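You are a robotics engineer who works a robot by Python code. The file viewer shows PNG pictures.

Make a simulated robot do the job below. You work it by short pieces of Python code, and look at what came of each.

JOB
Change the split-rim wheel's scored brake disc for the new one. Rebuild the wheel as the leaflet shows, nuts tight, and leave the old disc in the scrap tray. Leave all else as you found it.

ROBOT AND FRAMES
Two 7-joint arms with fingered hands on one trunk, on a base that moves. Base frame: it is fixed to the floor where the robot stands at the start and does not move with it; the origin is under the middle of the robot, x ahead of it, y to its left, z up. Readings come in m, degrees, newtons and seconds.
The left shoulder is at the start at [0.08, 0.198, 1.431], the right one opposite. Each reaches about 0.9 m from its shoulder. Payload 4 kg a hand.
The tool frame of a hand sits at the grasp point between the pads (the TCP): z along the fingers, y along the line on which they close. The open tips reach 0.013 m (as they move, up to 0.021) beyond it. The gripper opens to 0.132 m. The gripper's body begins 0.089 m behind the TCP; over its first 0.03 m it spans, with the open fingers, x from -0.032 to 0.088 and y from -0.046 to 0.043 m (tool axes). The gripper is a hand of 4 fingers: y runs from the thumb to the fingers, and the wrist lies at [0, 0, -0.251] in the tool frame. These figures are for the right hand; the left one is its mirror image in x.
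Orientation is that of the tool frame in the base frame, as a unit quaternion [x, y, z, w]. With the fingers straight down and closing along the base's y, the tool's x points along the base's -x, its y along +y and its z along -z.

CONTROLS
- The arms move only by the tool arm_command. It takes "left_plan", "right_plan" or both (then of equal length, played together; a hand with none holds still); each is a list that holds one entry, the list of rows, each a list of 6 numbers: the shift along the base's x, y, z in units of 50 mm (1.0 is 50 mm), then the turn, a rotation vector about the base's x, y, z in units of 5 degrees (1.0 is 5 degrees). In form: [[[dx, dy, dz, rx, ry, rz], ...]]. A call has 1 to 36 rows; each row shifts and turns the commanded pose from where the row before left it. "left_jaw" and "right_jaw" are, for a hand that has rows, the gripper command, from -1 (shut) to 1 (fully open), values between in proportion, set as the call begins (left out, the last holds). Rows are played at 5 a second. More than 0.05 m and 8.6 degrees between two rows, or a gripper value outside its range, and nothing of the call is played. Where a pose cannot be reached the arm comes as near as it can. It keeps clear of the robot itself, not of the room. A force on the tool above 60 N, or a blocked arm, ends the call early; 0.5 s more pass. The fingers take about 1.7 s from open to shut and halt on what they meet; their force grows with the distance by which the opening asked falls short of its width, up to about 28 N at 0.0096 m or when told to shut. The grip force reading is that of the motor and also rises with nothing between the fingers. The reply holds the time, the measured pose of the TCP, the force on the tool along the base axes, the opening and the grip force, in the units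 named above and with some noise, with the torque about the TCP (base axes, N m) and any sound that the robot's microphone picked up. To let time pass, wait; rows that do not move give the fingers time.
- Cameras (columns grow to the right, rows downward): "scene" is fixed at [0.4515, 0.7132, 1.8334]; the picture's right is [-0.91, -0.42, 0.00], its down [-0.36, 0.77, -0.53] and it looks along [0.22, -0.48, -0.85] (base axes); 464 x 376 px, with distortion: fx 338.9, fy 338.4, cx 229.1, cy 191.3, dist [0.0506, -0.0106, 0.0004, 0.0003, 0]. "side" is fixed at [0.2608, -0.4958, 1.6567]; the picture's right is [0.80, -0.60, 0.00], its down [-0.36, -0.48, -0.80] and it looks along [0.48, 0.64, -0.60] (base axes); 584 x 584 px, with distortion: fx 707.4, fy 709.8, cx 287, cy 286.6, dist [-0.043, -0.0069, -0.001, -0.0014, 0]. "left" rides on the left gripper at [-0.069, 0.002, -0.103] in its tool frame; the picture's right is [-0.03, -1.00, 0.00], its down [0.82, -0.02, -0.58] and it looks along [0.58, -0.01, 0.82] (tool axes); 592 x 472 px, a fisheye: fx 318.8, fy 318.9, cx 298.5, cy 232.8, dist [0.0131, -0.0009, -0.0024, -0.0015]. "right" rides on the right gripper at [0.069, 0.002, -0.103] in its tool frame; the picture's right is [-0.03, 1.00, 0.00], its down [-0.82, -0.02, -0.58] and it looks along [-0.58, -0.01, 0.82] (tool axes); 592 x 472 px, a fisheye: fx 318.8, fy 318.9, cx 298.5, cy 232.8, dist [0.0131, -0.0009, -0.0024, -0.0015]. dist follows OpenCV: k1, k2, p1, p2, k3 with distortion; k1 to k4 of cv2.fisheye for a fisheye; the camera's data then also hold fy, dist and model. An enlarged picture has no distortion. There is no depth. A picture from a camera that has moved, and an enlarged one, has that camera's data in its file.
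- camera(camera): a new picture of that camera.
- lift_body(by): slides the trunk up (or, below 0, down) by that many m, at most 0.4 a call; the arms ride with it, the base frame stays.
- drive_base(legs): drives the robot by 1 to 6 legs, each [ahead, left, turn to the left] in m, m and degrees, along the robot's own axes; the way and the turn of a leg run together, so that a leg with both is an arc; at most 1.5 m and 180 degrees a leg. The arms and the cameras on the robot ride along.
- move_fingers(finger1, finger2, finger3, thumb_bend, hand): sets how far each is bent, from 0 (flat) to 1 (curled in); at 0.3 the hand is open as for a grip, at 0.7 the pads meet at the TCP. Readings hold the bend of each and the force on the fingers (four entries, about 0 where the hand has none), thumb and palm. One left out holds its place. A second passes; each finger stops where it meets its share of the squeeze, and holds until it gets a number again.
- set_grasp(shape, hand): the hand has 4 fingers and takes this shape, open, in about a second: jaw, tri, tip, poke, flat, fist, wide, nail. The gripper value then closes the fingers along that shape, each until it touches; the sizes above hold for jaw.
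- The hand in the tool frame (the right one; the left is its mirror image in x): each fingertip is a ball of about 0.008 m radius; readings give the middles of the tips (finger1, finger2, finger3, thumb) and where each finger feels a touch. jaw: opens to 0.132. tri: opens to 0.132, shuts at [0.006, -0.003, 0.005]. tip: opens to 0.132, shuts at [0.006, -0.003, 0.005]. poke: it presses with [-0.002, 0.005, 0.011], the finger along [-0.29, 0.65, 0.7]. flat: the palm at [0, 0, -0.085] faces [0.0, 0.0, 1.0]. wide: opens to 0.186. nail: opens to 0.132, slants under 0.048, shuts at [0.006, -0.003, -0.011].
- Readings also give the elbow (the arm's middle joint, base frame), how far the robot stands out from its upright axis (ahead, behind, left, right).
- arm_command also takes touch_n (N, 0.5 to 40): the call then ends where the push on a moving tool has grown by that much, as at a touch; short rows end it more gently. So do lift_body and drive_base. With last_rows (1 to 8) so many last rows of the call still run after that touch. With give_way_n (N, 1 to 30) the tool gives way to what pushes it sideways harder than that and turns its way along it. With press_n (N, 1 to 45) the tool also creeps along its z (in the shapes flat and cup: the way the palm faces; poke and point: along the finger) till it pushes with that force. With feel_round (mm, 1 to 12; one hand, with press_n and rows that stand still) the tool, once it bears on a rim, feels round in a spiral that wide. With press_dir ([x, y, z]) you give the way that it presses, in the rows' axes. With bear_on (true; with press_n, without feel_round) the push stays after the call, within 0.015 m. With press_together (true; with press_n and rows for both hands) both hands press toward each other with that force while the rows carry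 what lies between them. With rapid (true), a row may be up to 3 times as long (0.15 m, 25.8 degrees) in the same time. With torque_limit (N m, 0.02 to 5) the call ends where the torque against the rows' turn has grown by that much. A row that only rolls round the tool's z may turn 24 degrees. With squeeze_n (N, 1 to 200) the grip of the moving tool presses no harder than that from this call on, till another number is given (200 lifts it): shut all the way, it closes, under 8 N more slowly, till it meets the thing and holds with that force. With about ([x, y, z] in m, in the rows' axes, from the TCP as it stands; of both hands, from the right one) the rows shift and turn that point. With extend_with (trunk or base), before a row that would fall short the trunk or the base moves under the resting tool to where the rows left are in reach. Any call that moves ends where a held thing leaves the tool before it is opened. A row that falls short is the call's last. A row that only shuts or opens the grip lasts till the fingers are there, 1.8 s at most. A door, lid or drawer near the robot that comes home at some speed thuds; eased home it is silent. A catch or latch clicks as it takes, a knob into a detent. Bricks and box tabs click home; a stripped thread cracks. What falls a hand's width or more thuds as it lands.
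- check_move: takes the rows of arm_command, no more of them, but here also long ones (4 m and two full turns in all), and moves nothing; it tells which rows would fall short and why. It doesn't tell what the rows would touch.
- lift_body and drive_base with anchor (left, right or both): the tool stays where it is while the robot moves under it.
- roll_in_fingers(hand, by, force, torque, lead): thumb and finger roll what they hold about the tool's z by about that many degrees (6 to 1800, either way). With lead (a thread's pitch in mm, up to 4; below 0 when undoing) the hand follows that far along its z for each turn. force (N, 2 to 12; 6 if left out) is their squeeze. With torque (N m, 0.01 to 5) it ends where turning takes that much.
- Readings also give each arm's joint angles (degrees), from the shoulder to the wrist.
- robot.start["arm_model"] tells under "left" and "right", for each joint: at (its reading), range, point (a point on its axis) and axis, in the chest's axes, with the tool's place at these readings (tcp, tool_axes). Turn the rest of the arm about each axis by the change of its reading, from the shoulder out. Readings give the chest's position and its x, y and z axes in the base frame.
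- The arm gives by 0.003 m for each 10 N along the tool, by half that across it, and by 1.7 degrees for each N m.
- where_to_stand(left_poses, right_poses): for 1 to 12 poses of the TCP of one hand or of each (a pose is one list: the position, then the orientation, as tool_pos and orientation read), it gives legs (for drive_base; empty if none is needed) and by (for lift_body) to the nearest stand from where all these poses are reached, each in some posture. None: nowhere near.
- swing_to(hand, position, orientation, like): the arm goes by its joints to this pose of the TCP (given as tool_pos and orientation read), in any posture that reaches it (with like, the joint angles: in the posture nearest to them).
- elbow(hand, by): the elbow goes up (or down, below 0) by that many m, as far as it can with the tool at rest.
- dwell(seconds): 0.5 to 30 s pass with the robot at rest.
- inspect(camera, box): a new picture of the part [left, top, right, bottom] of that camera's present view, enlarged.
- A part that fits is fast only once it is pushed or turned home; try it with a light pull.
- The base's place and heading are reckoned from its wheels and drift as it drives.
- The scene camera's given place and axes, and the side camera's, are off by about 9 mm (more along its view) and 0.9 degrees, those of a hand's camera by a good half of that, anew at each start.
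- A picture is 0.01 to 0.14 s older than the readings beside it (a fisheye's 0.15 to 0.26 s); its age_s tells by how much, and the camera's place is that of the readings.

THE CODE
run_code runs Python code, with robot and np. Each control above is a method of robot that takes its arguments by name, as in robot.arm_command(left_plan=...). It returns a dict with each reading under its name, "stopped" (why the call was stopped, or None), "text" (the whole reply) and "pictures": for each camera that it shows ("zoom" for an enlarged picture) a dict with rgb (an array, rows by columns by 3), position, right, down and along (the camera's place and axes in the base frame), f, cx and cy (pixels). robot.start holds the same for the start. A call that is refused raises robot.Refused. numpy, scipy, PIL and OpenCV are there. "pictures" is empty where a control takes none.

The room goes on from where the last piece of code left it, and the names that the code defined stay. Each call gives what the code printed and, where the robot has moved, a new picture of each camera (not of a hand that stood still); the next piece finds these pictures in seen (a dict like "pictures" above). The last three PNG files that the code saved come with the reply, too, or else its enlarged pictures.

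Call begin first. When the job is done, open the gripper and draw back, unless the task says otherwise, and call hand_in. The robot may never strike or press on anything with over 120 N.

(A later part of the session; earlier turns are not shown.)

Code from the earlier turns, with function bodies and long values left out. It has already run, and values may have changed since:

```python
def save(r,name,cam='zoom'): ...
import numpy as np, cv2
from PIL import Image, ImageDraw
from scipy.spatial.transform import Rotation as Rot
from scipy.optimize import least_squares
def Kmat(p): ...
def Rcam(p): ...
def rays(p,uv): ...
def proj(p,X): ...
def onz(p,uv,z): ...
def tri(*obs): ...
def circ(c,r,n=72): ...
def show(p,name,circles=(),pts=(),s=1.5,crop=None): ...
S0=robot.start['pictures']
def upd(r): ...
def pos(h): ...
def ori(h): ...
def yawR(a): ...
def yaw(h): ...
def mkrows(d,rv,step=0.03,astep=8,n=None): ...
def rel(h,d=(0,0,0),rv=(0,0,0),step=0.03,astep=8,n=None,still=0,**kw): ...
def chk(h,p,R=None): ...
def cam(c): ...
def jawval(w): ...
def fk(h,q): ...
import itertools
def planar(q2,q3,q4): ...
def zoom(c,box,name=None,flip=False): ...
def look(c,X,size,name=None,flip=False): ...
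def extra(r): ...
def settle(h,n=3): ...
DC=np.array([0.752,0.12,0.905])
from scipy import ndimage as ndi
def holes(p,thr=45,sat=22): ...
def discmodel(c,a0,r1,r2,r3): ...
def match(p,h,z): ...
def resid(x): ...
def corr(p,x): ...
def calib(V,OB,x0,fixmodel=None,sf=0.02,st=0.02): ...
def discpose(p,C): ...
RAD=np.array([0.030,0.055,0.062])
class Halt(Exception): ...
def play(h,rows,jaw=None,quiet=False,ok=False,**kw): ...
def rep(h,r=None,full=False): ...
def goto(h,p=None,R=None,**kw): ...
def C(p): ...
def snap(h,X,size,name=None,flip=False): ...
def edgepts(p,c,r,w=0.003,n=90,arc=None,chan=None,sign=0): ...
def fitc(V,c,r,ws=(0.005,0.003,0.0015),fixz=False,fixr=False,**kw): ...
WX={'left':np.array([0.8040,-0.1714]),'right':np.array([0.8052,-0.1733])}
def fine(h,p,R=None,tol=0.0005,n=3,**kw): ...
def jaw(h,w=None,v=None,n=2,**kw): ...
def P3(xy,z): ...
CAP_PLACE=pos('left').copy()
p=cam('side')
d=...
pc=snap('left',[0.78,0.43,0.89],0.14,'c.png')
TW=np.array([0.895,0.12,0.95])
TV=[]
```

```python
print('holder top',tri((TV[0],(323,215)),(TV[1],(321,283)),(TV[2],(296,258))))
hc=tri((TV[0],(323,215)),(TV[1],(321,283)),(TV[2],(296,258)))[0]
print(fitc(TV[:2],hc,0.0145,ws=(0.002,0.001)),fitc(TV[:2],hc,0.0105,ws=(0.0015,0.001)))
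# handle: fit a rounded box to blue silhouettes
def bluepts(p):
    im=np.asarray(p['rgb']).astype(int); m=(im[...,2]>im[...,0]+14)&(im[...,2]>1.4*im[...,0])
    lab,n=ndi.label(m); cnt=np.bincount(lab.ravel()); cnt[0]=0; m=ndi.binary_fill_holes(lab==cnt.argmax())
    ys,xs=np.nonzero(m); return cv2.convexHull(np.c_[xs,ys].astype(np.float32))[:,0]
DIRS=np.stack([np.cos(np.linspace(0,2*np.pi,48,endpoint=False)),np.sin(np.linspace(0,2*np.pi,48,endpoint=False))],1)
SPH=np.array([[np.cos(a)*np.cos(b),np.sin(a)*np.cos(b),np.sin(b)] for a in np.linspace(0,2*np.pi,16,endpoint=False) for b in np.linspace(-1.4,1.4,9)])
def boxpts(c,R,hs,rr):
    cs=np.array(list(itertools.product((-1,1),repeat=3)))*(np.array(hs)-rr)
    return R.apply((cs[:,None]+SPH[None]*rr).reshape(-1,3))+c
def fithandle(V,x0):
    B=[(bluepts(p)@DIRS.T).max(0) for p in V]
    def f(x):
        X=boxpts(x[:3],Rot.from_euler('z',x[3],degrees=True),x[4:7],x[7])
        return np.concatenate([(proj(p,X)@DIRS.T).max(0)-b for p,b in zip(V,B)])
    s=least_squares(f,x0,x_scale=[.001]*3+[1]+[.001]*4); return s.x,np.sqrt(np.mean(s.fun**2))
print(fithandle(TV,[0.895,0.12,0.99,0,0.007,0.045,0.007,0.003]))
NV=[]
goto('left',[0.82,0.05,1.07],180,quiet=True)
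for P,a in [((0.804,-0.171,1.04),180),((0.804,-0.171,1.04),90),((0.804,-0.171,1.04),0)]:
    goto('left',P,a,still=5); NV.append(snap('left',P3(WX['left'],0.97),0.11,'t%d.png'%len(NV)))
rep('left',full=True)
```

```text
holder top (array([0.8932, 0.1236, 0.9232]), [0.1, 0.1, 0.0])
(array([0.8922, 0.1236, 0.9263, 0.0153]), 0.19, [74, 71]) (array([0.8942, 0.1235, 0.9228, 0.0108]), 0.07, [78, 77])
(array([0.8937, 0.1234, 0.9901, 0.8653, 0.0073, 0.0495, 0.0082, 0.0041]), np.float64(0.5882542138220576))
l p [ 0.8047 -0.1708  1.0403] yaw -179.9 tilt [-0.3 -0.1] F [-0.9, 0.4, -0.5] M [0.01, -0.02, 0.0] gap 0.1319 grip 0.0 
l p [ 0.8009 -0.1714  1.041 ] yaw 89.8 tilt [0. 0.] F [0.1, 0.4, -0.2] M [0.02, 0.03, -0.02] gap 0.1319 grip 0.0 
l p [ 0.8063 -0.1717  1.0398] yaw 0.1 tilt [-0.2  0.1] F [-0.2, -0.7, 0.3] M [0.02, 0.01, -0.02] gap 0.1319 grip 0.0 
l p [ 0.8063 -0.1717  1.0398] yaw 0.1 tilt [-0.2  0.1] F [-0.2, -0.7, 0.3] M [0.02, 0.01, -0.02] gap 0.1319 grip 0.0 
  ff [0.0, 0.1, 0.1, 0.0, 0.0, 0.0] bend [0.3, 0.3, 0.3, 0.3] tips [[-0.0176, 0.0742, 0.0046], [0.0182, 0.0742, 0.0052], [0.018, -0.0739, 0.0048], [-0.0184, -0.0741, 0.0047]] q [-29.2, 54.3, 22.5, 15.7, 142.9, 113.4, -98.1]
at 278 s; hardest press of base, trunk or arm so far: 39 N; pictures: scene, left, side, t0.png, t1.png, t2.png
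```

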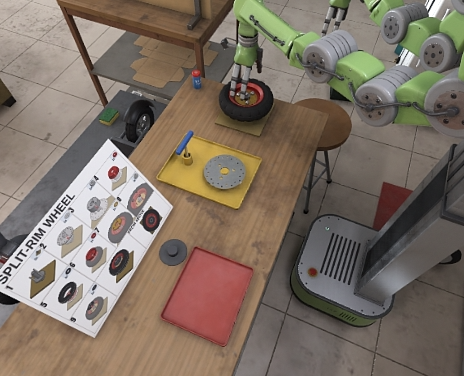

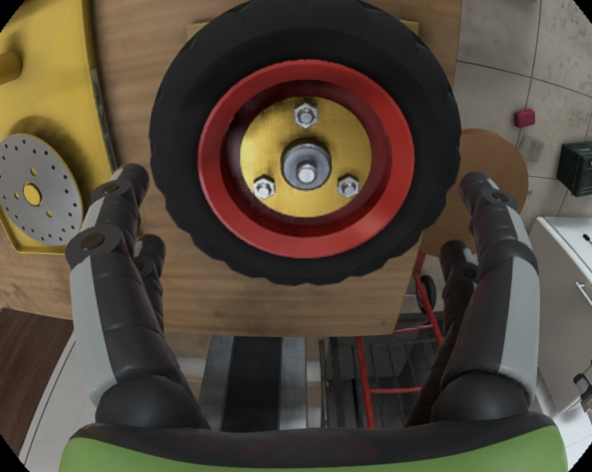

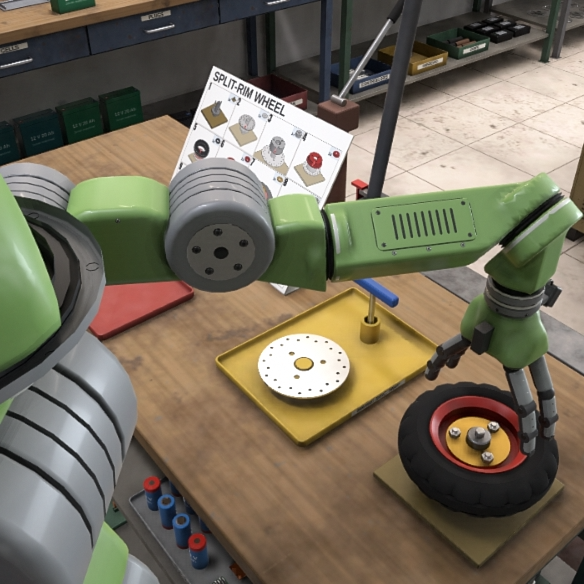

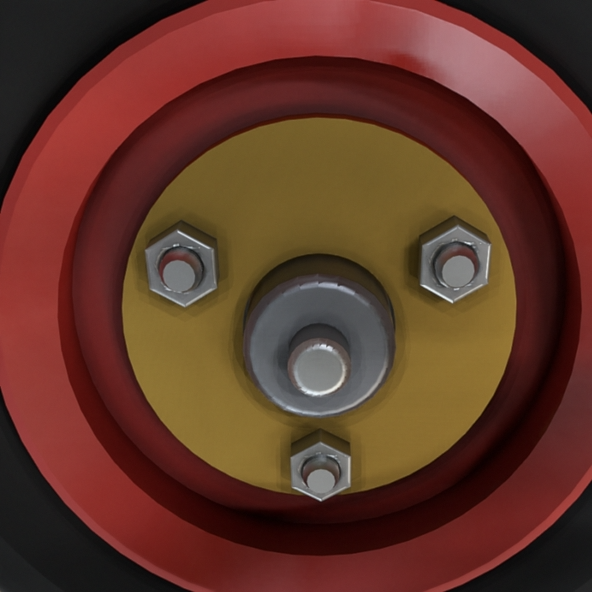

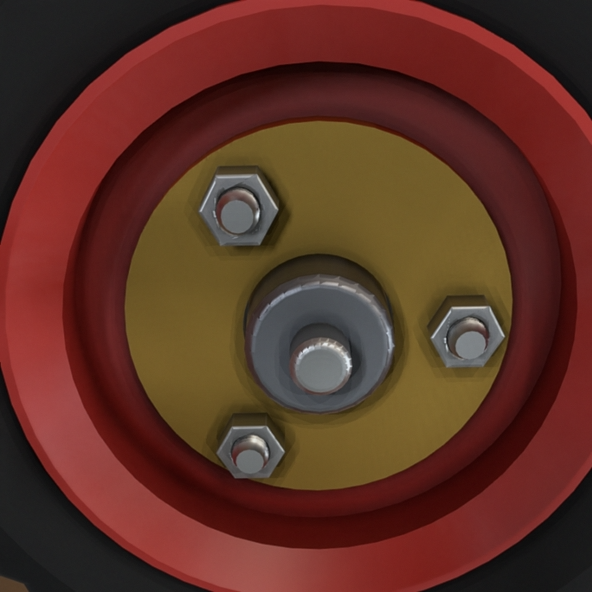

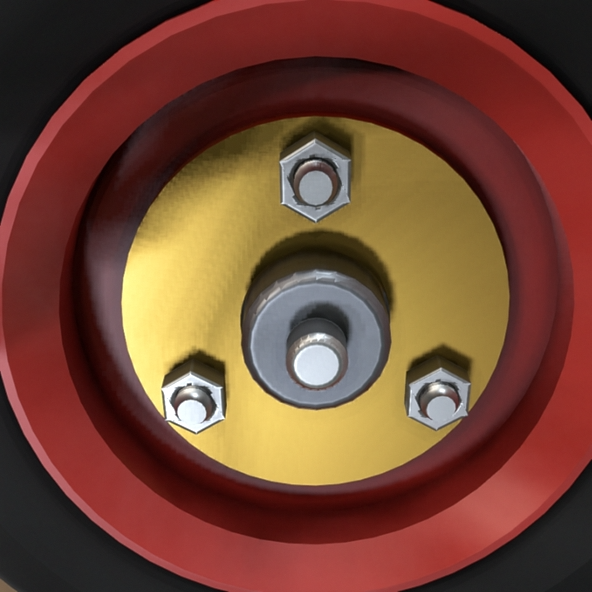

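```python
SA=tri((NV[0],(321,481)),(NV[1],(470,345)),(NV[2],(315,187.5)))
SB=tri((NV[0],(457,270.5)),(NV[1],(237,217)),(NV[2],(191,413)))
SC=tri((NV[0],(179,275.5)),(NV[1],(250,461)),(NV[2],(441,409)))
PIN=tri((NV[0],(319,371)),(NV[1],(321,370)),(NV[2],(316,365)))
print(SA,SB,SC,PIN,sep='\n')
for s in (SA,SB,SC): d=s[0]-PIN[0]; print(np.hypot(d[0],d[1]),np.degrees(np.arctan2(d[1],d[0])))
print('nut corner A',tri((NV[0],(322,501)),(NV[1],(505,336)),(NV[2],(315,140))))
print('nut corner B',tri((NV[0],(456,226)),(NV[1],(199,207)),(NV[2],(195,433))))
c=PIN[0]
print('ring',fitc(NV,[c[0],c[1],0.963],0.040,ws=(0.004,0.002,0.001),chan=(0,1,0),sign=-1))
print('cone inner',fitc(NV,[c[0],c[1],0.975],0.050,ws=(0.004,0.002,0.001),chan=(1,0,0),sign=1))
print('hub top',fitc(NV,[c[0],c[1],0.974],0.0135,ws=(0.002,0.001)))
print('pin',fitc(NV,PIN[0],0.005,ws=(0.001,0.001)))
for z in (0.969,0.971): print(onz(NV[0],[(322,501),(321,438),(290,456),(352,456),(291,486),(351,486)],z))
```

```text
(array([ 0.8348, -0.1702,  0.9794]), [0.8, 0.4, 0.6])
(array([ 0.7887, -0.1458,  0.979 ]), [1.2, 1.0, 0.6])
(array([ 0.7906, -0.1981,  0.9786]), [0.8, 0.9, 0.6])
(array([ 0.8049, -0.1713,  0.9891]), [0.9, 0.7, 0.5])
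0.029967924508285445 2.116023024965586
0.030198196499922638 122.37751625682249
0.030337246519918794 -118.16953844620788
nut corner A (array([ 0.8422, -0.1699,  0.9759]), [0.8, 0.6, 0.8])
nut corner B (array([ 0.7815, -0.1459,  0.9744]), [0.8, 0.8, 0.7])
ring (array([ 0.8049, -0.1718,  0.9694,  0.0399]), 0.21, [52, 89, 90])
cone inner (array([ 0.8048, -0.1718,  0.9776,  0.0508]), 0.25, [56, 90, 90])
hub top (array([ 0.8051, -0.1707,  0.9783,  0.0139]), 0.21, [89, 69, 65])
pin (array([ 0.8049, -0.1713,  0.9888,  0.0046]), 0.32, [77, 84, 74])
[[ 0.8461 -0.169   0.969 ]
 [ 0.8295 -0.1696  0.969 ]
 [ 0.8342 -0.1765  0.969 ]
 [ 0.834  -0.1625  0.969 ]
 [ 0.8421 -0.1762  0.969 ]
 [ 0.8419 -0.1624  0.969 ]]
[[ 0.8448 -0.169   0.971 ]
 [ 0.8284 -0.1696  0.971 ]
 [ 0.8331 -0.1764  0.971 ]
 [ 0.8328 -0.1626  0.971 ]
 [ 0.8409 -0.1762  0.971 ]
 [ 0.8407 -0.1625  0.971 ]]
at 278 s; hardest press of base, trunk or arm so far: 39 N; pictures: none, as the robot has not moved
```

```python
goto('left',[0.76,-0.05,1.10],120,quiet=True)
r=upd(robot.drive_base(legs=[[0.012,-0.012,-10.0]])); print(r['text'])
```

```text
clock: 283.1
left_tool_pos: [0.7653, -0.1647, 1.0994]
left_orientation: [0.816, -0.578, 0.001, -0.002]
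left_wrist_force: [-0.7, -0.3, -0.1]
left_moment: [0.02, -0.01, -0.05]
left_finger_gap: 0.1319
left_grip_force: 0.0
left_shape: jaw
left_bend: [0.3, 0.3, 0.3, 0.3]
left_finger forces: [0.0, 0.0, 0.1, 0.1, 0.0, 0.0]
left_fingertips: [[-0.0176, 0.0742, 0.0046], [0.0182, 0.0742, 0.0052], [0.018, -0.0739, 0.0048], [-0.0184, -0.0741, 0.0047]]
left_joint angles: [-20.2, 18.8, 57.3, 38.5, 116.7, 151.6, -13.5]
left_elbow: [0.5094, -0.0127, 1.2568]
right_tool_pos: [0.5346, -0.6633, 1.0484]
right_orientation: [0.089, 0.996, 0.0, -0.002]
right_wrist_force: [-0.5, -1.1, 0.0]
right_moment: [0.0, 0.0, 0.0]
right_finger_gap: 0.1309
right_grip_force: 0.1
right_shape: jaw
right_bend: [0.3, 0.3, 0.3, 0.3]
right_finger forces: [0.1, 0.1, 0.0, 0.0, 0.1, 0.1]
right_fingertips: [[0.0184, 0.0737, 0.0045], [-0.0179, 0.0737, 0.0052], [-0.0178, -0.0735, 0.0057], [0.0177, -0.0737, 0.0058]]
right_joint angles: [42.1, 0.5, 68.4, 41.9, 123.0, 143.8, -8.7]
right_elbow: [0.3492, -0.4235, 1.2258]
trunk travel left (down, up): [-0.832, 0.008]
robot x, y, heading: [0.1995, -0.0784, -10.0]
stands out: [0.658, 0.275, 0.28, 0.599]
chest position: [0.2035, -0.0853, 1.4221]
chest axes: [[0.9849, -0.1729, -0.0031], [0.1729, 0.9849, 0.0031], [0.0025, -0.0036, 1.0]]
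hardest press of base, trunk or arm so far: 39 N
stops so far: 1
at 283 s; hardest press of base, trunk or arm so far: 39 N; pictures: scene, right, left, side
```

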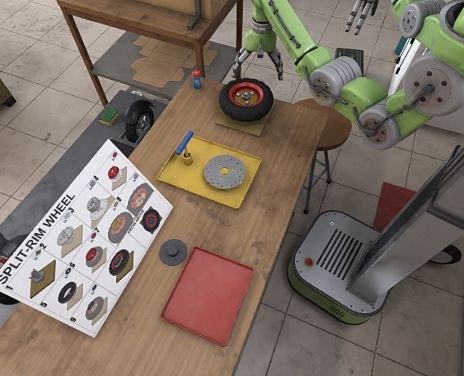

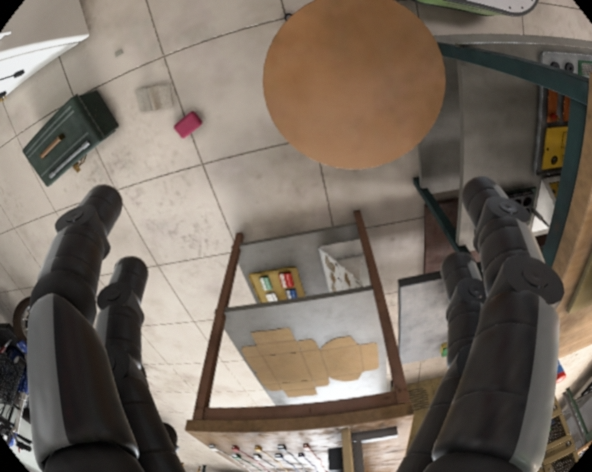

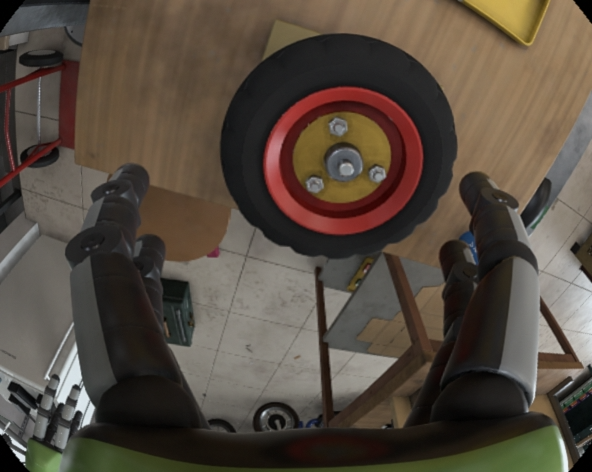

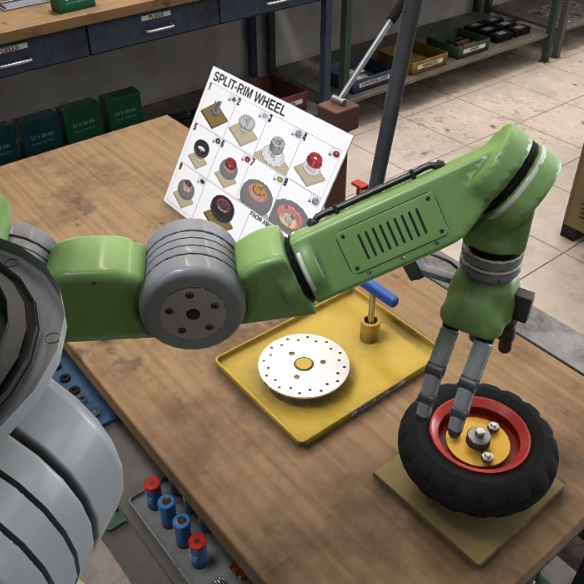

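```python
def settle(h,n=4): return play(h,[[0]*6]*n,quiet=True)
NV=[]
for P,a in [((0.804,-0.171,1.04),90),((0.804,-0.171,1.04),0),((0.804,-0.171,1.04),180),((0.804,-0.171,1.04),250)]:
    goto('left',P,a,still=6); NV.append(snap('left',P3(WX['left'],0.97),0.13,'n%d.png'%len(NV)))
    print(fitc(NV[-1:],[0.805,-0.1715,0.9694],0.040,ws=(0.005,0.002,0.001),chan=(0,1,0),sign=-1,fixr=True))
print(fitc(NV,[0.805,-0.1715,0.9694],0.040,ws=(0.005,0.002,0.001),chan=(0,1,0),sign=-1))
rep('left',full=True)
goto('left',[0.76,0.0,1.06],180,quiet=True); goto('left',[0.754,0.12,1.03],180,still=6); pd=snap('left',DC,0.17); 
def discpose(q,c0=(0.754,0.12,0.91)):
    h=holes(q,sat=30)[0]; uv,j=match(q,h,c0[2])
    def f(x):
        M=discmodel(x[:3],x[3],*RAD); M=Rot.from_rotvec([x[4],x[5],0]).apply(M-M[0])+M[0]
        return (proj(q,M[j])-uv).ravel()
    s=least_squares(f,[*c0,91,0,0],x_scale=[.001,.001,.001,1,.01,.01]); return np.r_[s.x[:3],s.x[3],np.degrees(s.x[4:]),np.sqrt(np.mean(s.fun**2))]
print('disc',discpose(pd))
TV=[]
for P,a in [((0.80,0.12,1.00),180),((0.86,0.12,1.06),180),((0.88,0.14,1.06),100)]:
    goto('left',P,a,still=6); TV.append(snap('left',TW,0.17))
print(fithandle(TV,[0.895,0.12,0.99,0,0.007,0.045,0.007,0.003]))
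```

```text
l p [ 0.8034 -0.1703  1.0413] yaw 90.2 tilt [ 0.1 -0.1] F [-0.1, 0.8, 0.1] M [0.01, 0.0, -0.01] gap 0.1319 grip 0.0 
(array([ 0.805 , -0.1719,  0.9689,  0.04  ]), 0.03, [89])
l p [ 0.8049 -0.1709  1.0382] yaw 0.1 tilt [-0.2 -0.2] F [0.3, -0.7, 0.2] M [0.0, 0.0, 0.02] gap 0.1319 grip 0.0 
(array([ 0.8046, -0.1721,  0.9686,  0.04  ]), 0.03, [90])
l p [ 0.8039 -0.1715  1.0388] yaw 179.8 tilt [0.2 0.1] F [0.3, -0.5, 0.1] M [-0.03, 0.01, 0.01] gap 0.1319 grip 0.0 
(array([ 0.8046, -0.1726,  0.9694,  0.04  ]), 0.03, [90])
l p [ 0.8047 -0.1707  1.04  ] yaw -110.0 tilt [-0.1 -0.1] F [-0.1, -0.3, 0.2] M [-0.01, 0.0, -0.01] gap 0.1319 grip 0.1 
(array([ 0.8043, -0.1723,  0.97  ,  0.04  ]), 0.03, [90])
(array([ 0.8047, -0.1721,  0.9688,  0.04  ]), 0.2, [90, 90, 88, 90])
l p [ 0.8047 -0.1707  1.04  ] yaw -110.0 tilt [-0.1 -0.1] F [-0.1, -0.3, 0.2] M [-0.01, 0.0, -0.01] gap 0.1319 grip 0.1 
  ff [0.1, 0.0, 0.0, 0.0, 0.0, 0.1] bend [0.3, 0.3, 0.3, 0.3] tips [[-0.0176, 0.0742, 0.0046], [0.0182, 0.0742, 0.0052], [0.018, -0.0739, 0.0048], [-0.0184, -0.0741, 0.0047]] q [-18.7, 39.1, 13.0, 58.9, 123.2, 143.9, 131.8]
l p [0.7542 0.121  1.0317] yaw -179.7 tilt [0.1 0.1] F [-0.1, -0.4, 0.1] M [-0.03, 0.02, 0.02] gap 0.1319 grip 0.2 
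disc [ 0.7524  0.1192  0.9095 90.9071 -0.2427  0.1005  0.1607]
l p [0.8008 0.1205 1.0012] yaw 179.8 tilt [ 0.2 -0. ] F [0.1, 0.6, -0.9] M [0.0, -0.01, 0.04] gap 0.1319 grip 0.0 
l p [0.8593 0.1196 1.0572] yaw -179.7 tilt [-0.1 -0.1] F [-0.6, 0.2, -0.1] M [0.0, -0.01, -0.01] gap 0.1319 grip 0.0 
l p [0.8812 0.1381 1.0609] yaw 100.1 tilt [-0.1 -0.2] F [-0.2, 0.9, -1.0] M [0.0, -0.01, 0.0] gap 0.1319 grip 0.0 
(array([0.895 , 0.1225, 0.9892, 0.7768, 0.0078, 0.0502, 0.0084, 0.005 ]), np.float64(3.0333130533418946))
at 312 s; hardest press of base, trunk or arm so far: 39 N; pictures: scene, left, side, n1.png, n2.png, n3.png
```

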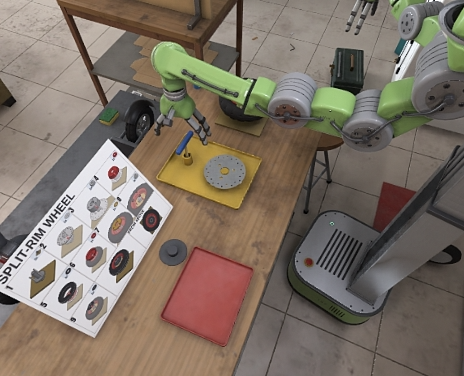

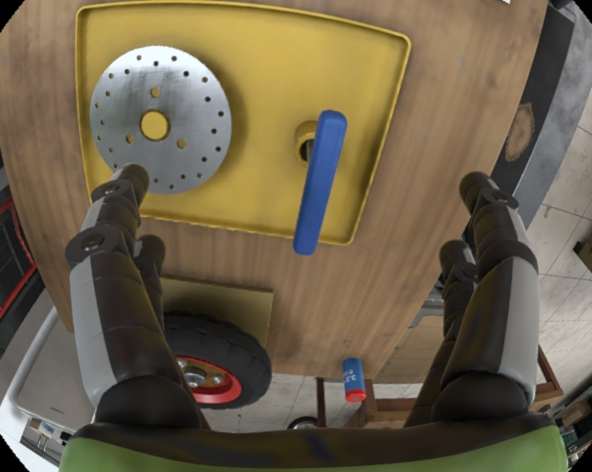

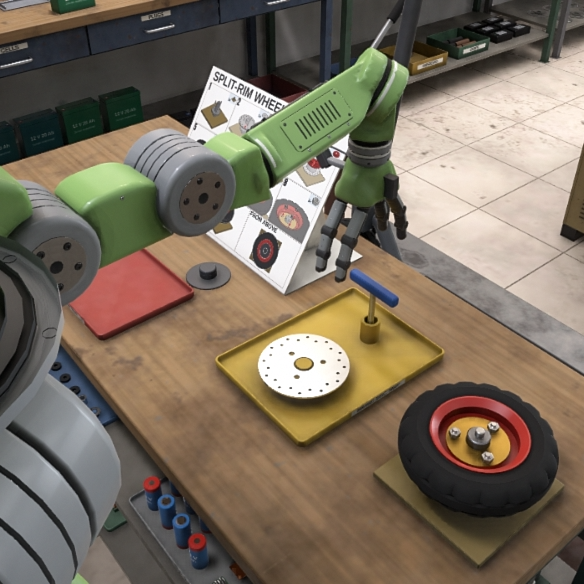

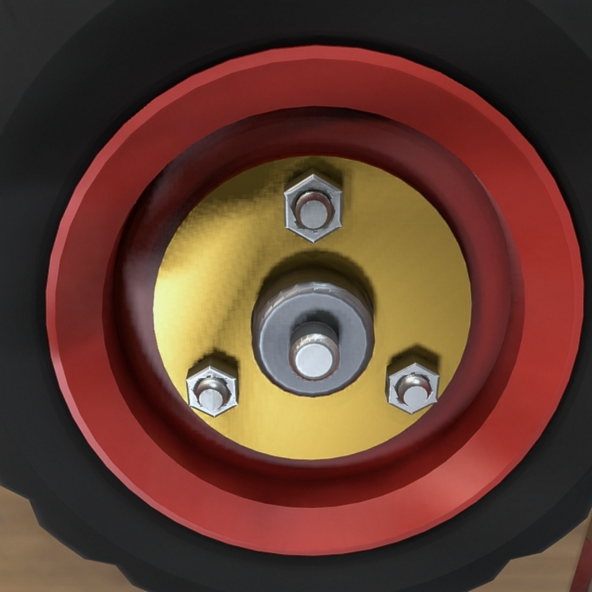

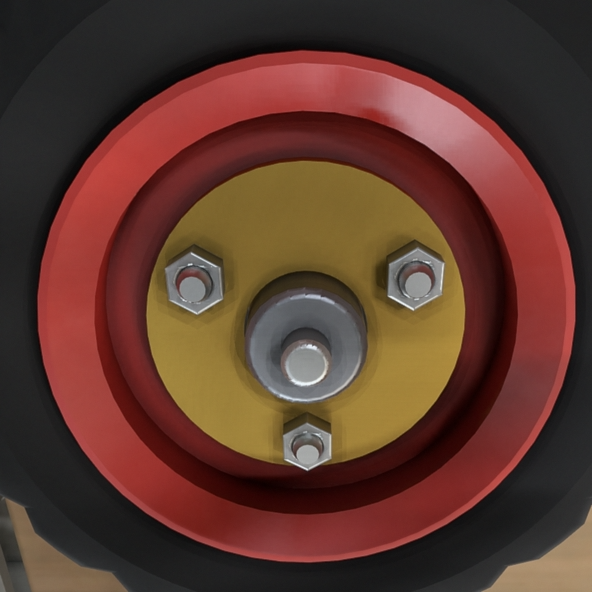

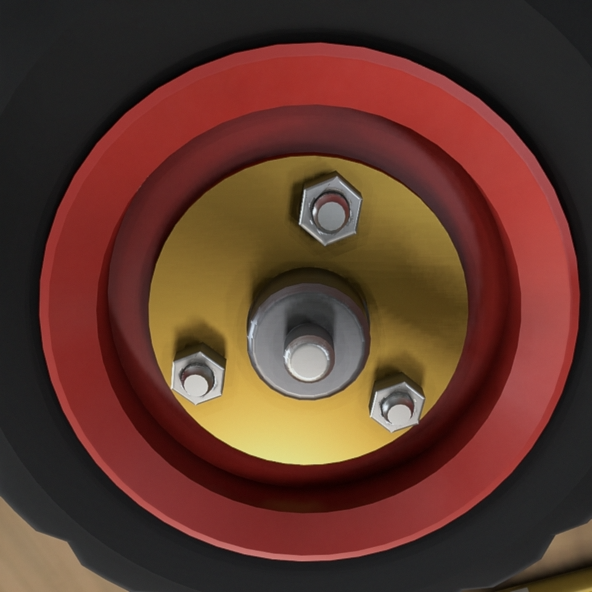

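```python
WX['left']=np.array([0.8047,-0.1721]); A0=2.1
def stud(i,h='left'): a=np.radians(A0+120*i); return WX[h]+0.030*np.array([np.cos(a),np.sin(a)])
HOLD=np.array([0.8942,0.1227])
goto('left',P3(HOLD,1.04),90.8,jaw=jawval(0.04),quiet=True,squeeze_n=200)
fine('left',P3(HOLD,1.02),90.8); fine('left',P3(HOLD,0.9945),90.8,step=0.008)
look('side',P3(HOLD,0.97),0.2,'a.png')
jaw('left',v=-1,n=8); rep('left',full=True)
look('side',P3(HOLD,0.97),0.2,'b.png');
```

```text
l p [0.8941 0.1239 1.0206] yaw 90.3 tilt [-0.4 -0.1] F [0.0, -0.1, 0.4] M [0.02, 0.01, 0.01] gap 0.0401 grip 0.1 
l p [0.8947 0.1228 0.9932] yaw 91.0 tilt [ 0.  -0.2] F [0.3, -0.3, 0.4] M [0.0, -0.03, -0.03] gap 0.0401 grip 0.0 
l p [0.8933 0.1208 0.9948] yaw 91.0 tilt [ 0.  -0.2] F [0.7, 0.1, 0.0] M [0.05, -0.02, 0.0] gap 0.0126 grip 27.6 
l p [0.8933 0.1208 0.9948] yaw 91.0 tilt [ 0.  -0.2] F [0.7, 0.1, 0.0] M [0.05, -0.02, 0.0] gap 0.0126 grip 27.6 
  ff [25.0, 24.5, 24.0, 0.0, 25.6, 0.0] bend [0.67, 0.67, 0.68, 0.67] tips [[-0.0181, 0.0142, 0.0039], [0.018, 0.0124, 0.0041], [0.0181, -0.0119, 0.0043], [-0.0173, -0.0112, 0.004]] q [12.3, 37.4, 32.7, 23.2, 142.6, 114.0, -39.2]
at 321 s; hardest press of base, trunk or arm so far: 39 N; pictures: scene, left, side, a.png, b.png
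```

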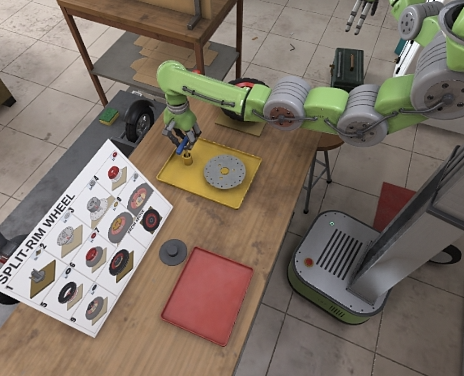

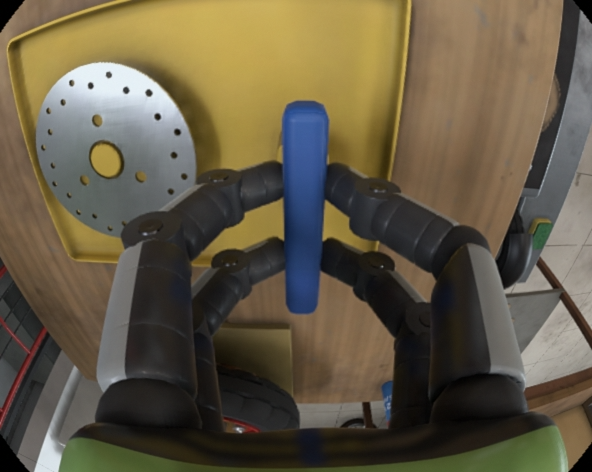

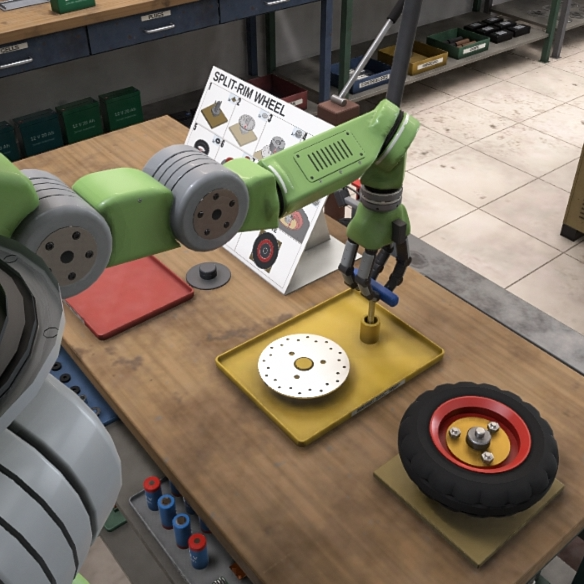

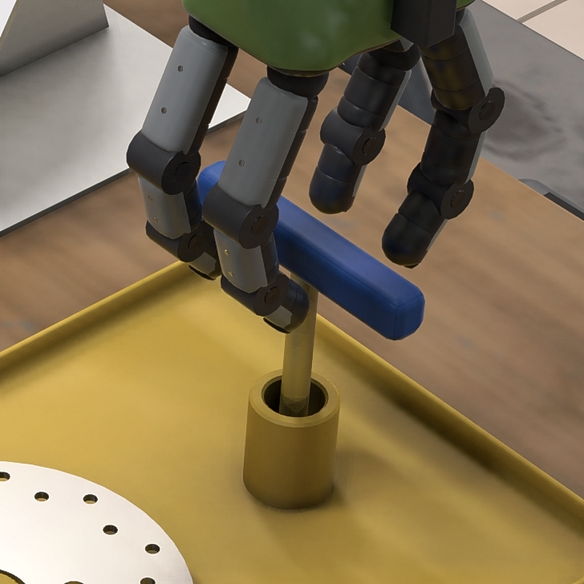

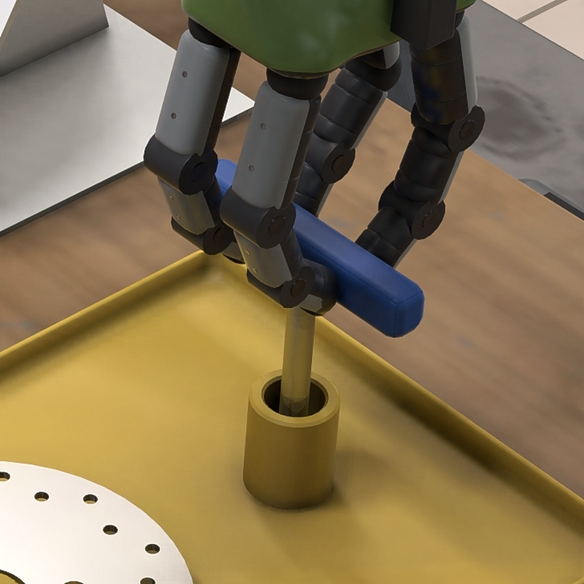

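```python
jaw('left',0.04,n=5)
for i in range(4): r=upd(robot.dwell(seconds=0.5)); print(r['clock'],pos('left'),r['chest position'])
r=rel('left',(0,0.002,0))
for i in range(5): r=upd(robot.dwell(seconds=0.5)); print(r['clock'],pos('left'),r['chest position'])
r=rel('left',(0,0,0.02))
for i in range(5): r=upd(robot.dwell(seconds=0.5)); print(r['clock'],pos('left'),r['chest position'])
r=rel('left',(0,0,-0.02))
for i in range(5): r=upd(robot.dwell(seconds=0.5)); print(r['clock'],pos('left'),r['chest position'])
for i in range(4): r=settle('left',3); print(r['clock'],pos('left'),r['chest position'])
```

```text
l p [0.8946 0.1215 0.9947] yaw 91.0 tilt [ 0.  -0.2] F [-0.2, -0.1, 0.5] M [0.02, 0.01, -0.01] gap 0.0401 grip 0.1 
324.0 [0.8946 0.1215 0.9947] [0.2021, -0.0811, 1.4204]
324.5 [0.8946 0.1215 0.9948] [0.202, -0.0811, 1.4204]
325.0 [0.8946 0.1215 0.9948] [0.2021, -0.0811, 1.4204]
325.6 [0.8946 0.1215 0.9948] [0.2021, -0.0811, 1.4204]
l p [0.8944 0.1242 0.9935] yaw 91.0 tilt [ 0.2 -0.2] F [0.5, 0.8, 0.3] M [-0.02, 0.01, -0.02] gap 0.0401 grip 0.0 
326.5 [0.8942 0.124  0.9933] [0.202, -0.0811, 1.4204]
327.0 [0.8942 0.124  0.9932] [0.2021, -0.0811, 1.4204]
327.5 [0.8942 0.124  0.9932] [0.2021, -0.0811, 1.4204]
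328.1 [0.8942 0.124  0.9933] [0.2021, -0.0811, 1.4204]
328.6 [0.8942 0.124  0.9932] [0.2021, -0.0811, 1.4204]
l p [0.8935 0.123  1.0146] yaw 91.0 tilt [ 0.2 -0.2] F [-0.9, -0.2, 0.0] M [-0.02, 0.01, 0.0] gap 0.0401 grip 0.1 
329.7 [0.894  0.1228 1.0149] [0.2026, -0.0812, 1.421]
330.2 [0.8937 0.1236 1.0152] [0.2027, -0.0812, 1.421]
330.7 [0.8935 0.1236 1.0153] [0.2025, -0.0812, 1.421]
331.2 [0.8936 0.1236 1.0153] [0.2025, -0.0812, 1.421]
331.7 [0.8936 0.1236 1.0152] [0.2026, -0.0812, 1.421]
l p [0.8939 0.1231 0.9932] yaw 91.0 tilt [ 0.  -0.2] F [0.7, 0.5, 0.9] M [-0.01, 0.01, -0.02] gap 0.0401 grip 0.0 
332.9 [0.8937 0.1232 0.9936] [0.2025, -0.0812, 1.421]
333.4 [0.8937 0.1232 0.9937] [0.2025, -0.0812, 1.421]
333.9 [0.8938 0.1232 0.9936] [0.2026, -0.0812, 1.421]
334.4 [0.8937 0.1232 0.9936] [0.2026, -0.0812, 1.421]
334.9 [0.8937 0.1232 0.9936] [0.2025, -0.0812, 1.421]
335.6 [0.8937 0.1232 0.9936] [0.2025, -0.0812, 1.421]
336.3 [0.8937 0.1232 0.9936] [0.2025, -0.0812, 1.421]
337.0 [0.8937 0.1232 0.9936] [0.2026, -0.0812, 1.421]
337.7 [0.8937 0.1232 0.9936] [0.2026, -0.0812, 1.421]
at 338 s; hardest press of base, trunk or arm so far: 39 N; pictures: scene, left, side
```

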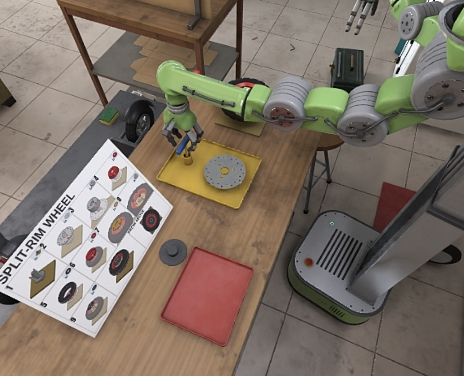

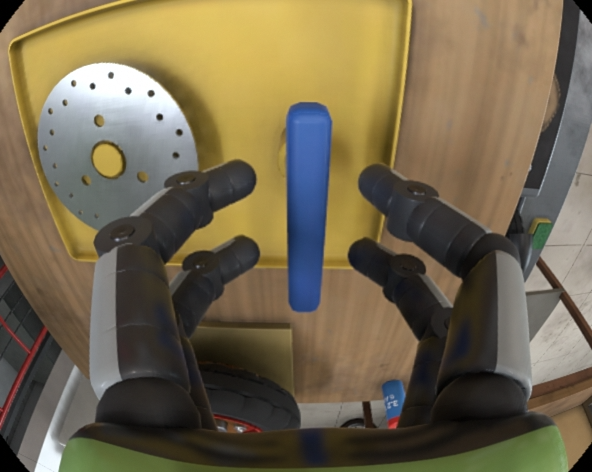

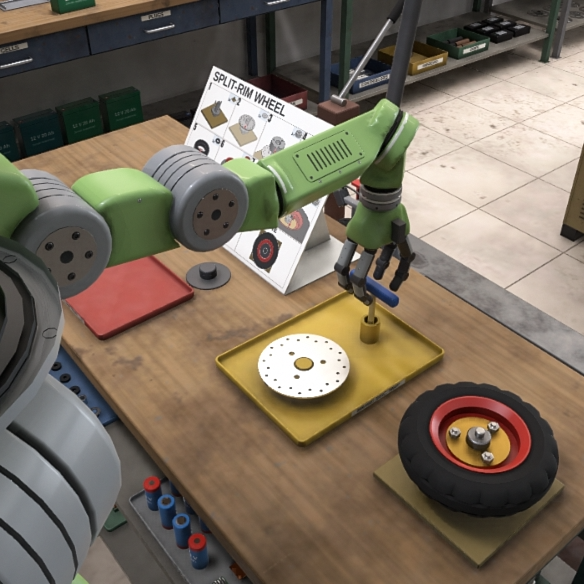

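```python
HD=[0.0075,0.0500,0.0081]
def intool(h,X): return ori(h).inv().apply(np.asarray(X)-pos(h))
def handle_in_tool(h='left'):
    upd(robot.dwell(seconds=0.5))
    p=snap(h,pos(h)+ori(h).apply([0,0,0.005]),0.14); b=(bluepts(p)@DIRS.T).max(0); R=ori(h); t=pos(h)
    def f(x):
        X=boxpts(x[:3],Rot.from_euler('zy',[x[3]+90,x[4]],degrees=True),HD,0.0042); X=R.apply(X)+t
        return np.r_[(proj(p,X)@DIRS.T).max(0)-b,x[4]*0.5]
    s=least_squares(f,[0,0,0.005,0,0],x_scale=[.001]*3+[1,1]); return np.r_[s.x[:3]*1000,s.x[3:],np.sqrt(np.mean(s.fun**2))]
print(handle_in_tool())
jaw('left',v=-1,n=8); print(handle_in_tool()); rep('left',full=True)
```

```text
[ 2.0427 -1.1953  4.8192 -0.263   0.0084  0.4066]
l p [0.8938 0.1233 0.9932] yaw 91.0 tilt [ 0.  -0.2] F [0.1, 0.7, -0.1] M [0.01, 0.01, 0.01] gap 0.0129 grip 27.8 
[ 1.6152 -0.4675  2.5631  0.0683 -1.0596  0.6824]
l p [0.8938 0.1233 0.9932] yaw 91.0 tilt [ 0.  -0.2] F [0.2, 0.0, -0.3] M [0.02, 0.04, 0.0] gap 0.0129 grip 28.5 
  ff [24.7, 23.8, 23.5, 0.0, 25.0, 0.0] bend [0.67, 0.68, 0.68, 0.66] tips [[-0.0185, 0.0133, 0.0046], [0.0179, 0.0134, 0.003], [0.0181, -0.0115, 0.0046], [-0.0177, -0.0117, 0.0044]] q [12.4, 37.5, 32.5, 23.5, 142.6, 114.2, -39.4]
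at 342 s; hardest press of base, trunk or arm so far: 39 N; pictures: scene, left, side, 390_zoom.png, 394_zoom.png
```

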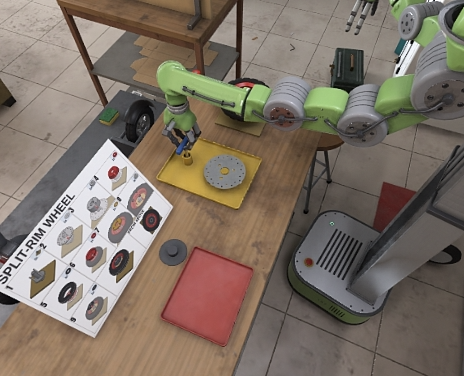

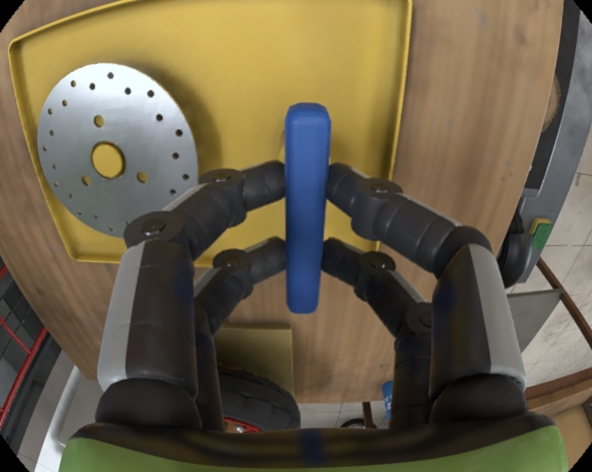

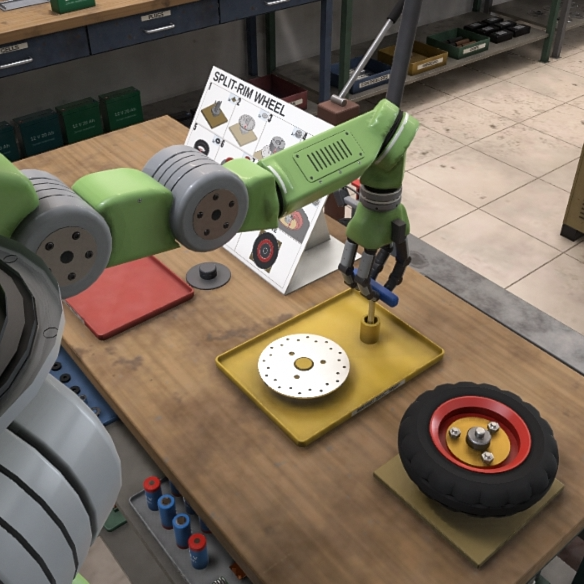

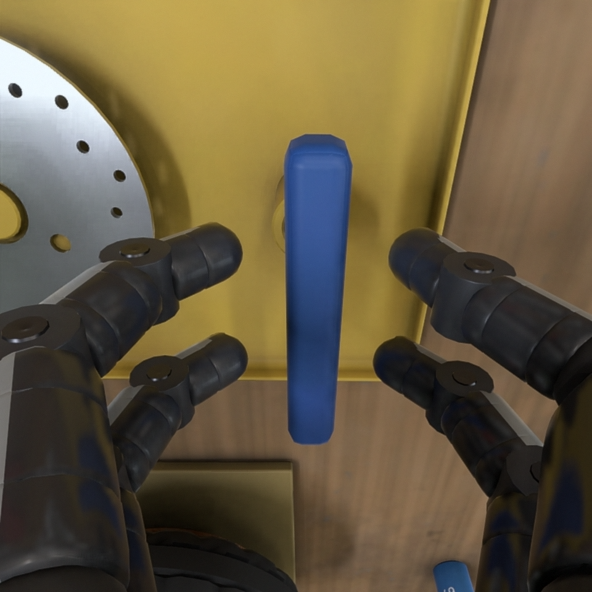

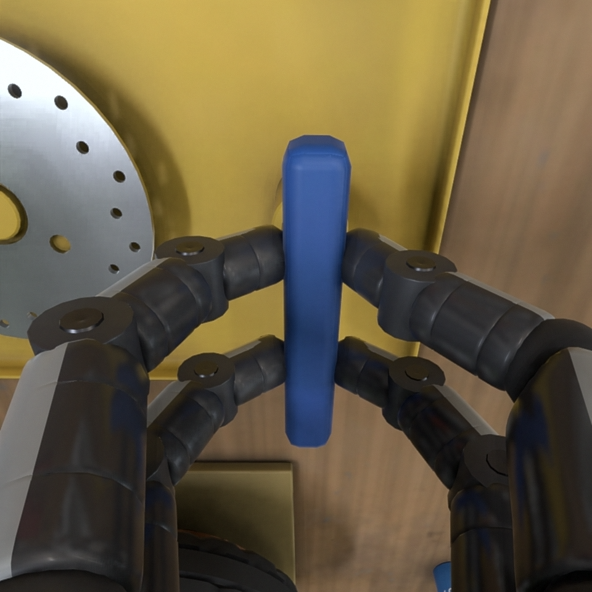

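```python
WR_GRIP=(pos('left').copy(),ori('left'))
rel('left',(0,0,0.02),step=0.005); rel('left',(0,0,0.06),step=0.015)
goto('left',[0.82,-0.02,1.11],90,quiet=True); goto('left',[0.78,-0.04,1.09],90,still=4)
print(handle_in_tool())
look('side',pos('left')-[0,0,0.08],0.14,'a.png');
```

```text
l p [0.8937 0.1243 1.0142] yaw 91.0 tilt [ 0.  -0.2] F [1.0, -0.5, -1.3] M [0.04, -0.01, -0.02] gap 0.0129 grip 28.0 
l p [0.895  0.1238 1.0744] yaw 91.0 tilt [ 0.  -0.2] F [-0.2, 0.0, -1.5] M [0.01, 0.01, -0.01] gap 0.0129 grip 27.8 
l p [ 0.7811 -0.0398  1.0888] yaw 89.9 tilt [ 0.1 -0.1] F [-0.5, 0.3, -0.8] M [-0.02, 0.02, 0.01] gap 0.0124 grip 28.3 
[-0.4504  0.1754  1.4659 -0.2139 -1.3395  0.6262]
at 349 s; hardest press of base, trunk or arm so far: 39 N; pictures: scene, left, side, a.png
```

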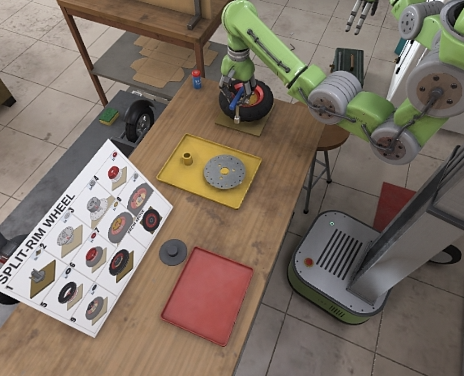

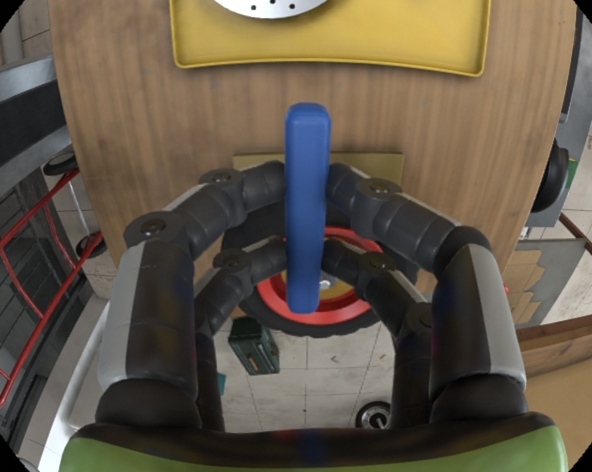

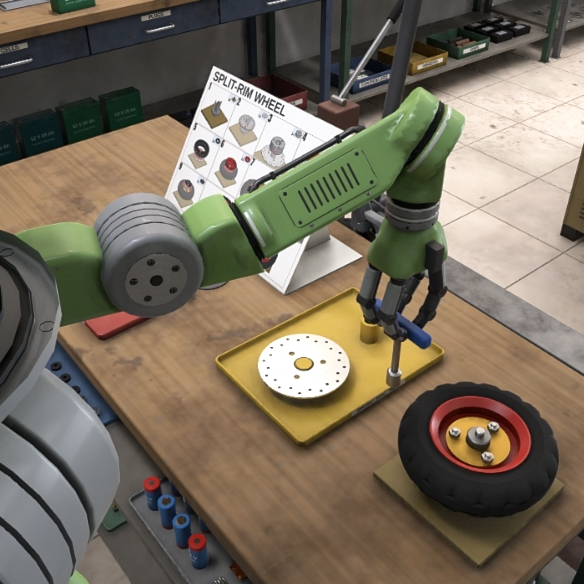

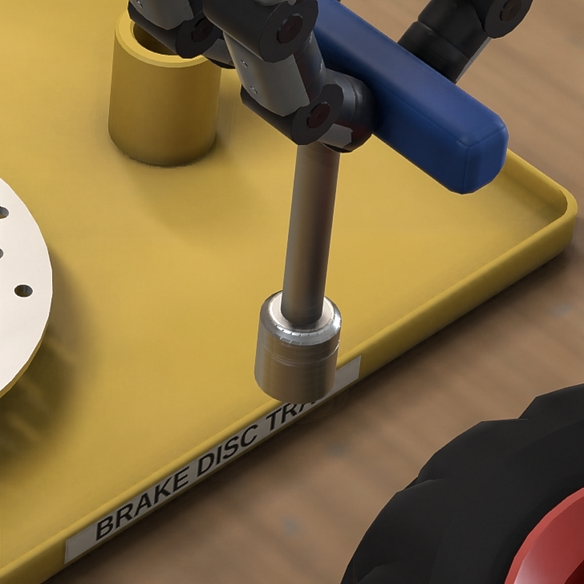

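```python
zs=[look('side',P3(WX['left'],0.975),0.13,'a.png'),look('side',[0.753,0.1195,0.9095],0.16),look('side',[0.775,0.434,0.9],0.15)]
zc=[look('scene',P3(WX['left'],0.975),0.28,'b.png'),look('scene',[0.753,0.1195,0.9095],0.27,'c.png'),look('scene',[0.775,0.434,0.9],0.25)]
for p in zs+zc: print(p['f'],p['rgb'].shape)
```

```text
4083.8 (584, 584, 3)
3962.6 (584, 584, 3)
5032.0 (584, 584, 3)
2130.0 (380, 464, 3)
1952.4 (380, 464, 3)
1925.8 (380, 464, 3)
at 349 s; hardest press of base, trunk or arm so far: 39 N; pictures: a.png, b.png, c.png
```

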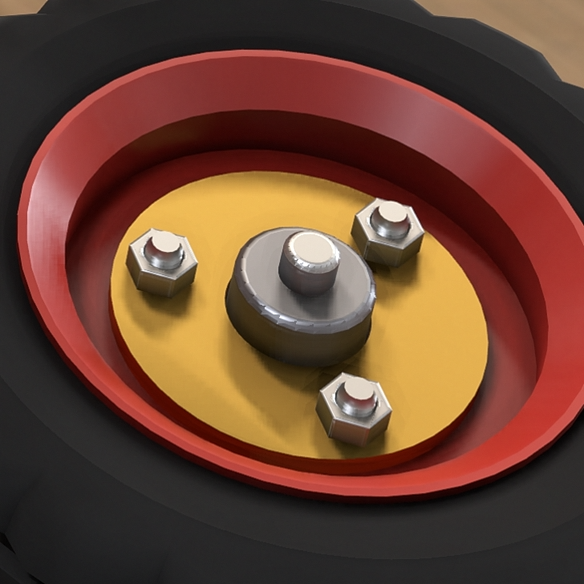

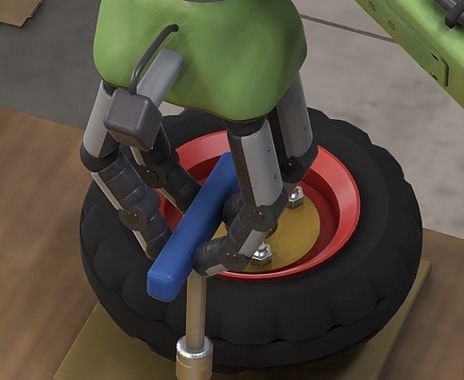

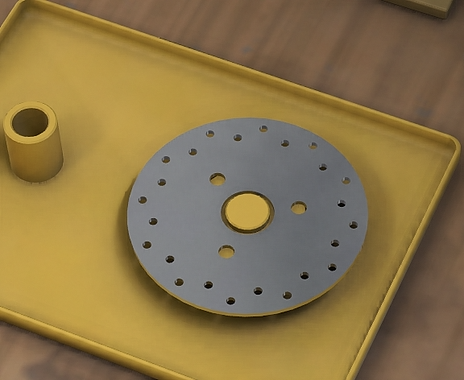

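```python
goto('left',[0.66,-0.03,1.07],90,still=3)
zc[0]=look('scene',P3(WX['left'],0.975),0.28,'b.png')
for p,n in ((zs[1],'a.png'),(zs[2],'c.png')): Image.fromarray(p['rgb']).save(n)
```

```text
l p [ 0.6591 -0.0296  1.0716] yaw 90.2 tilt [0. 0.] F [0.2, 0.9, -1.0] M [0.01, 0.03, 0.03] gap 0.0124 grip 28.3
at 350 s; hardest press of base, trunk or arm so far: 39 N; pictures: scene, left, side, b.png, a.png, c.png
```

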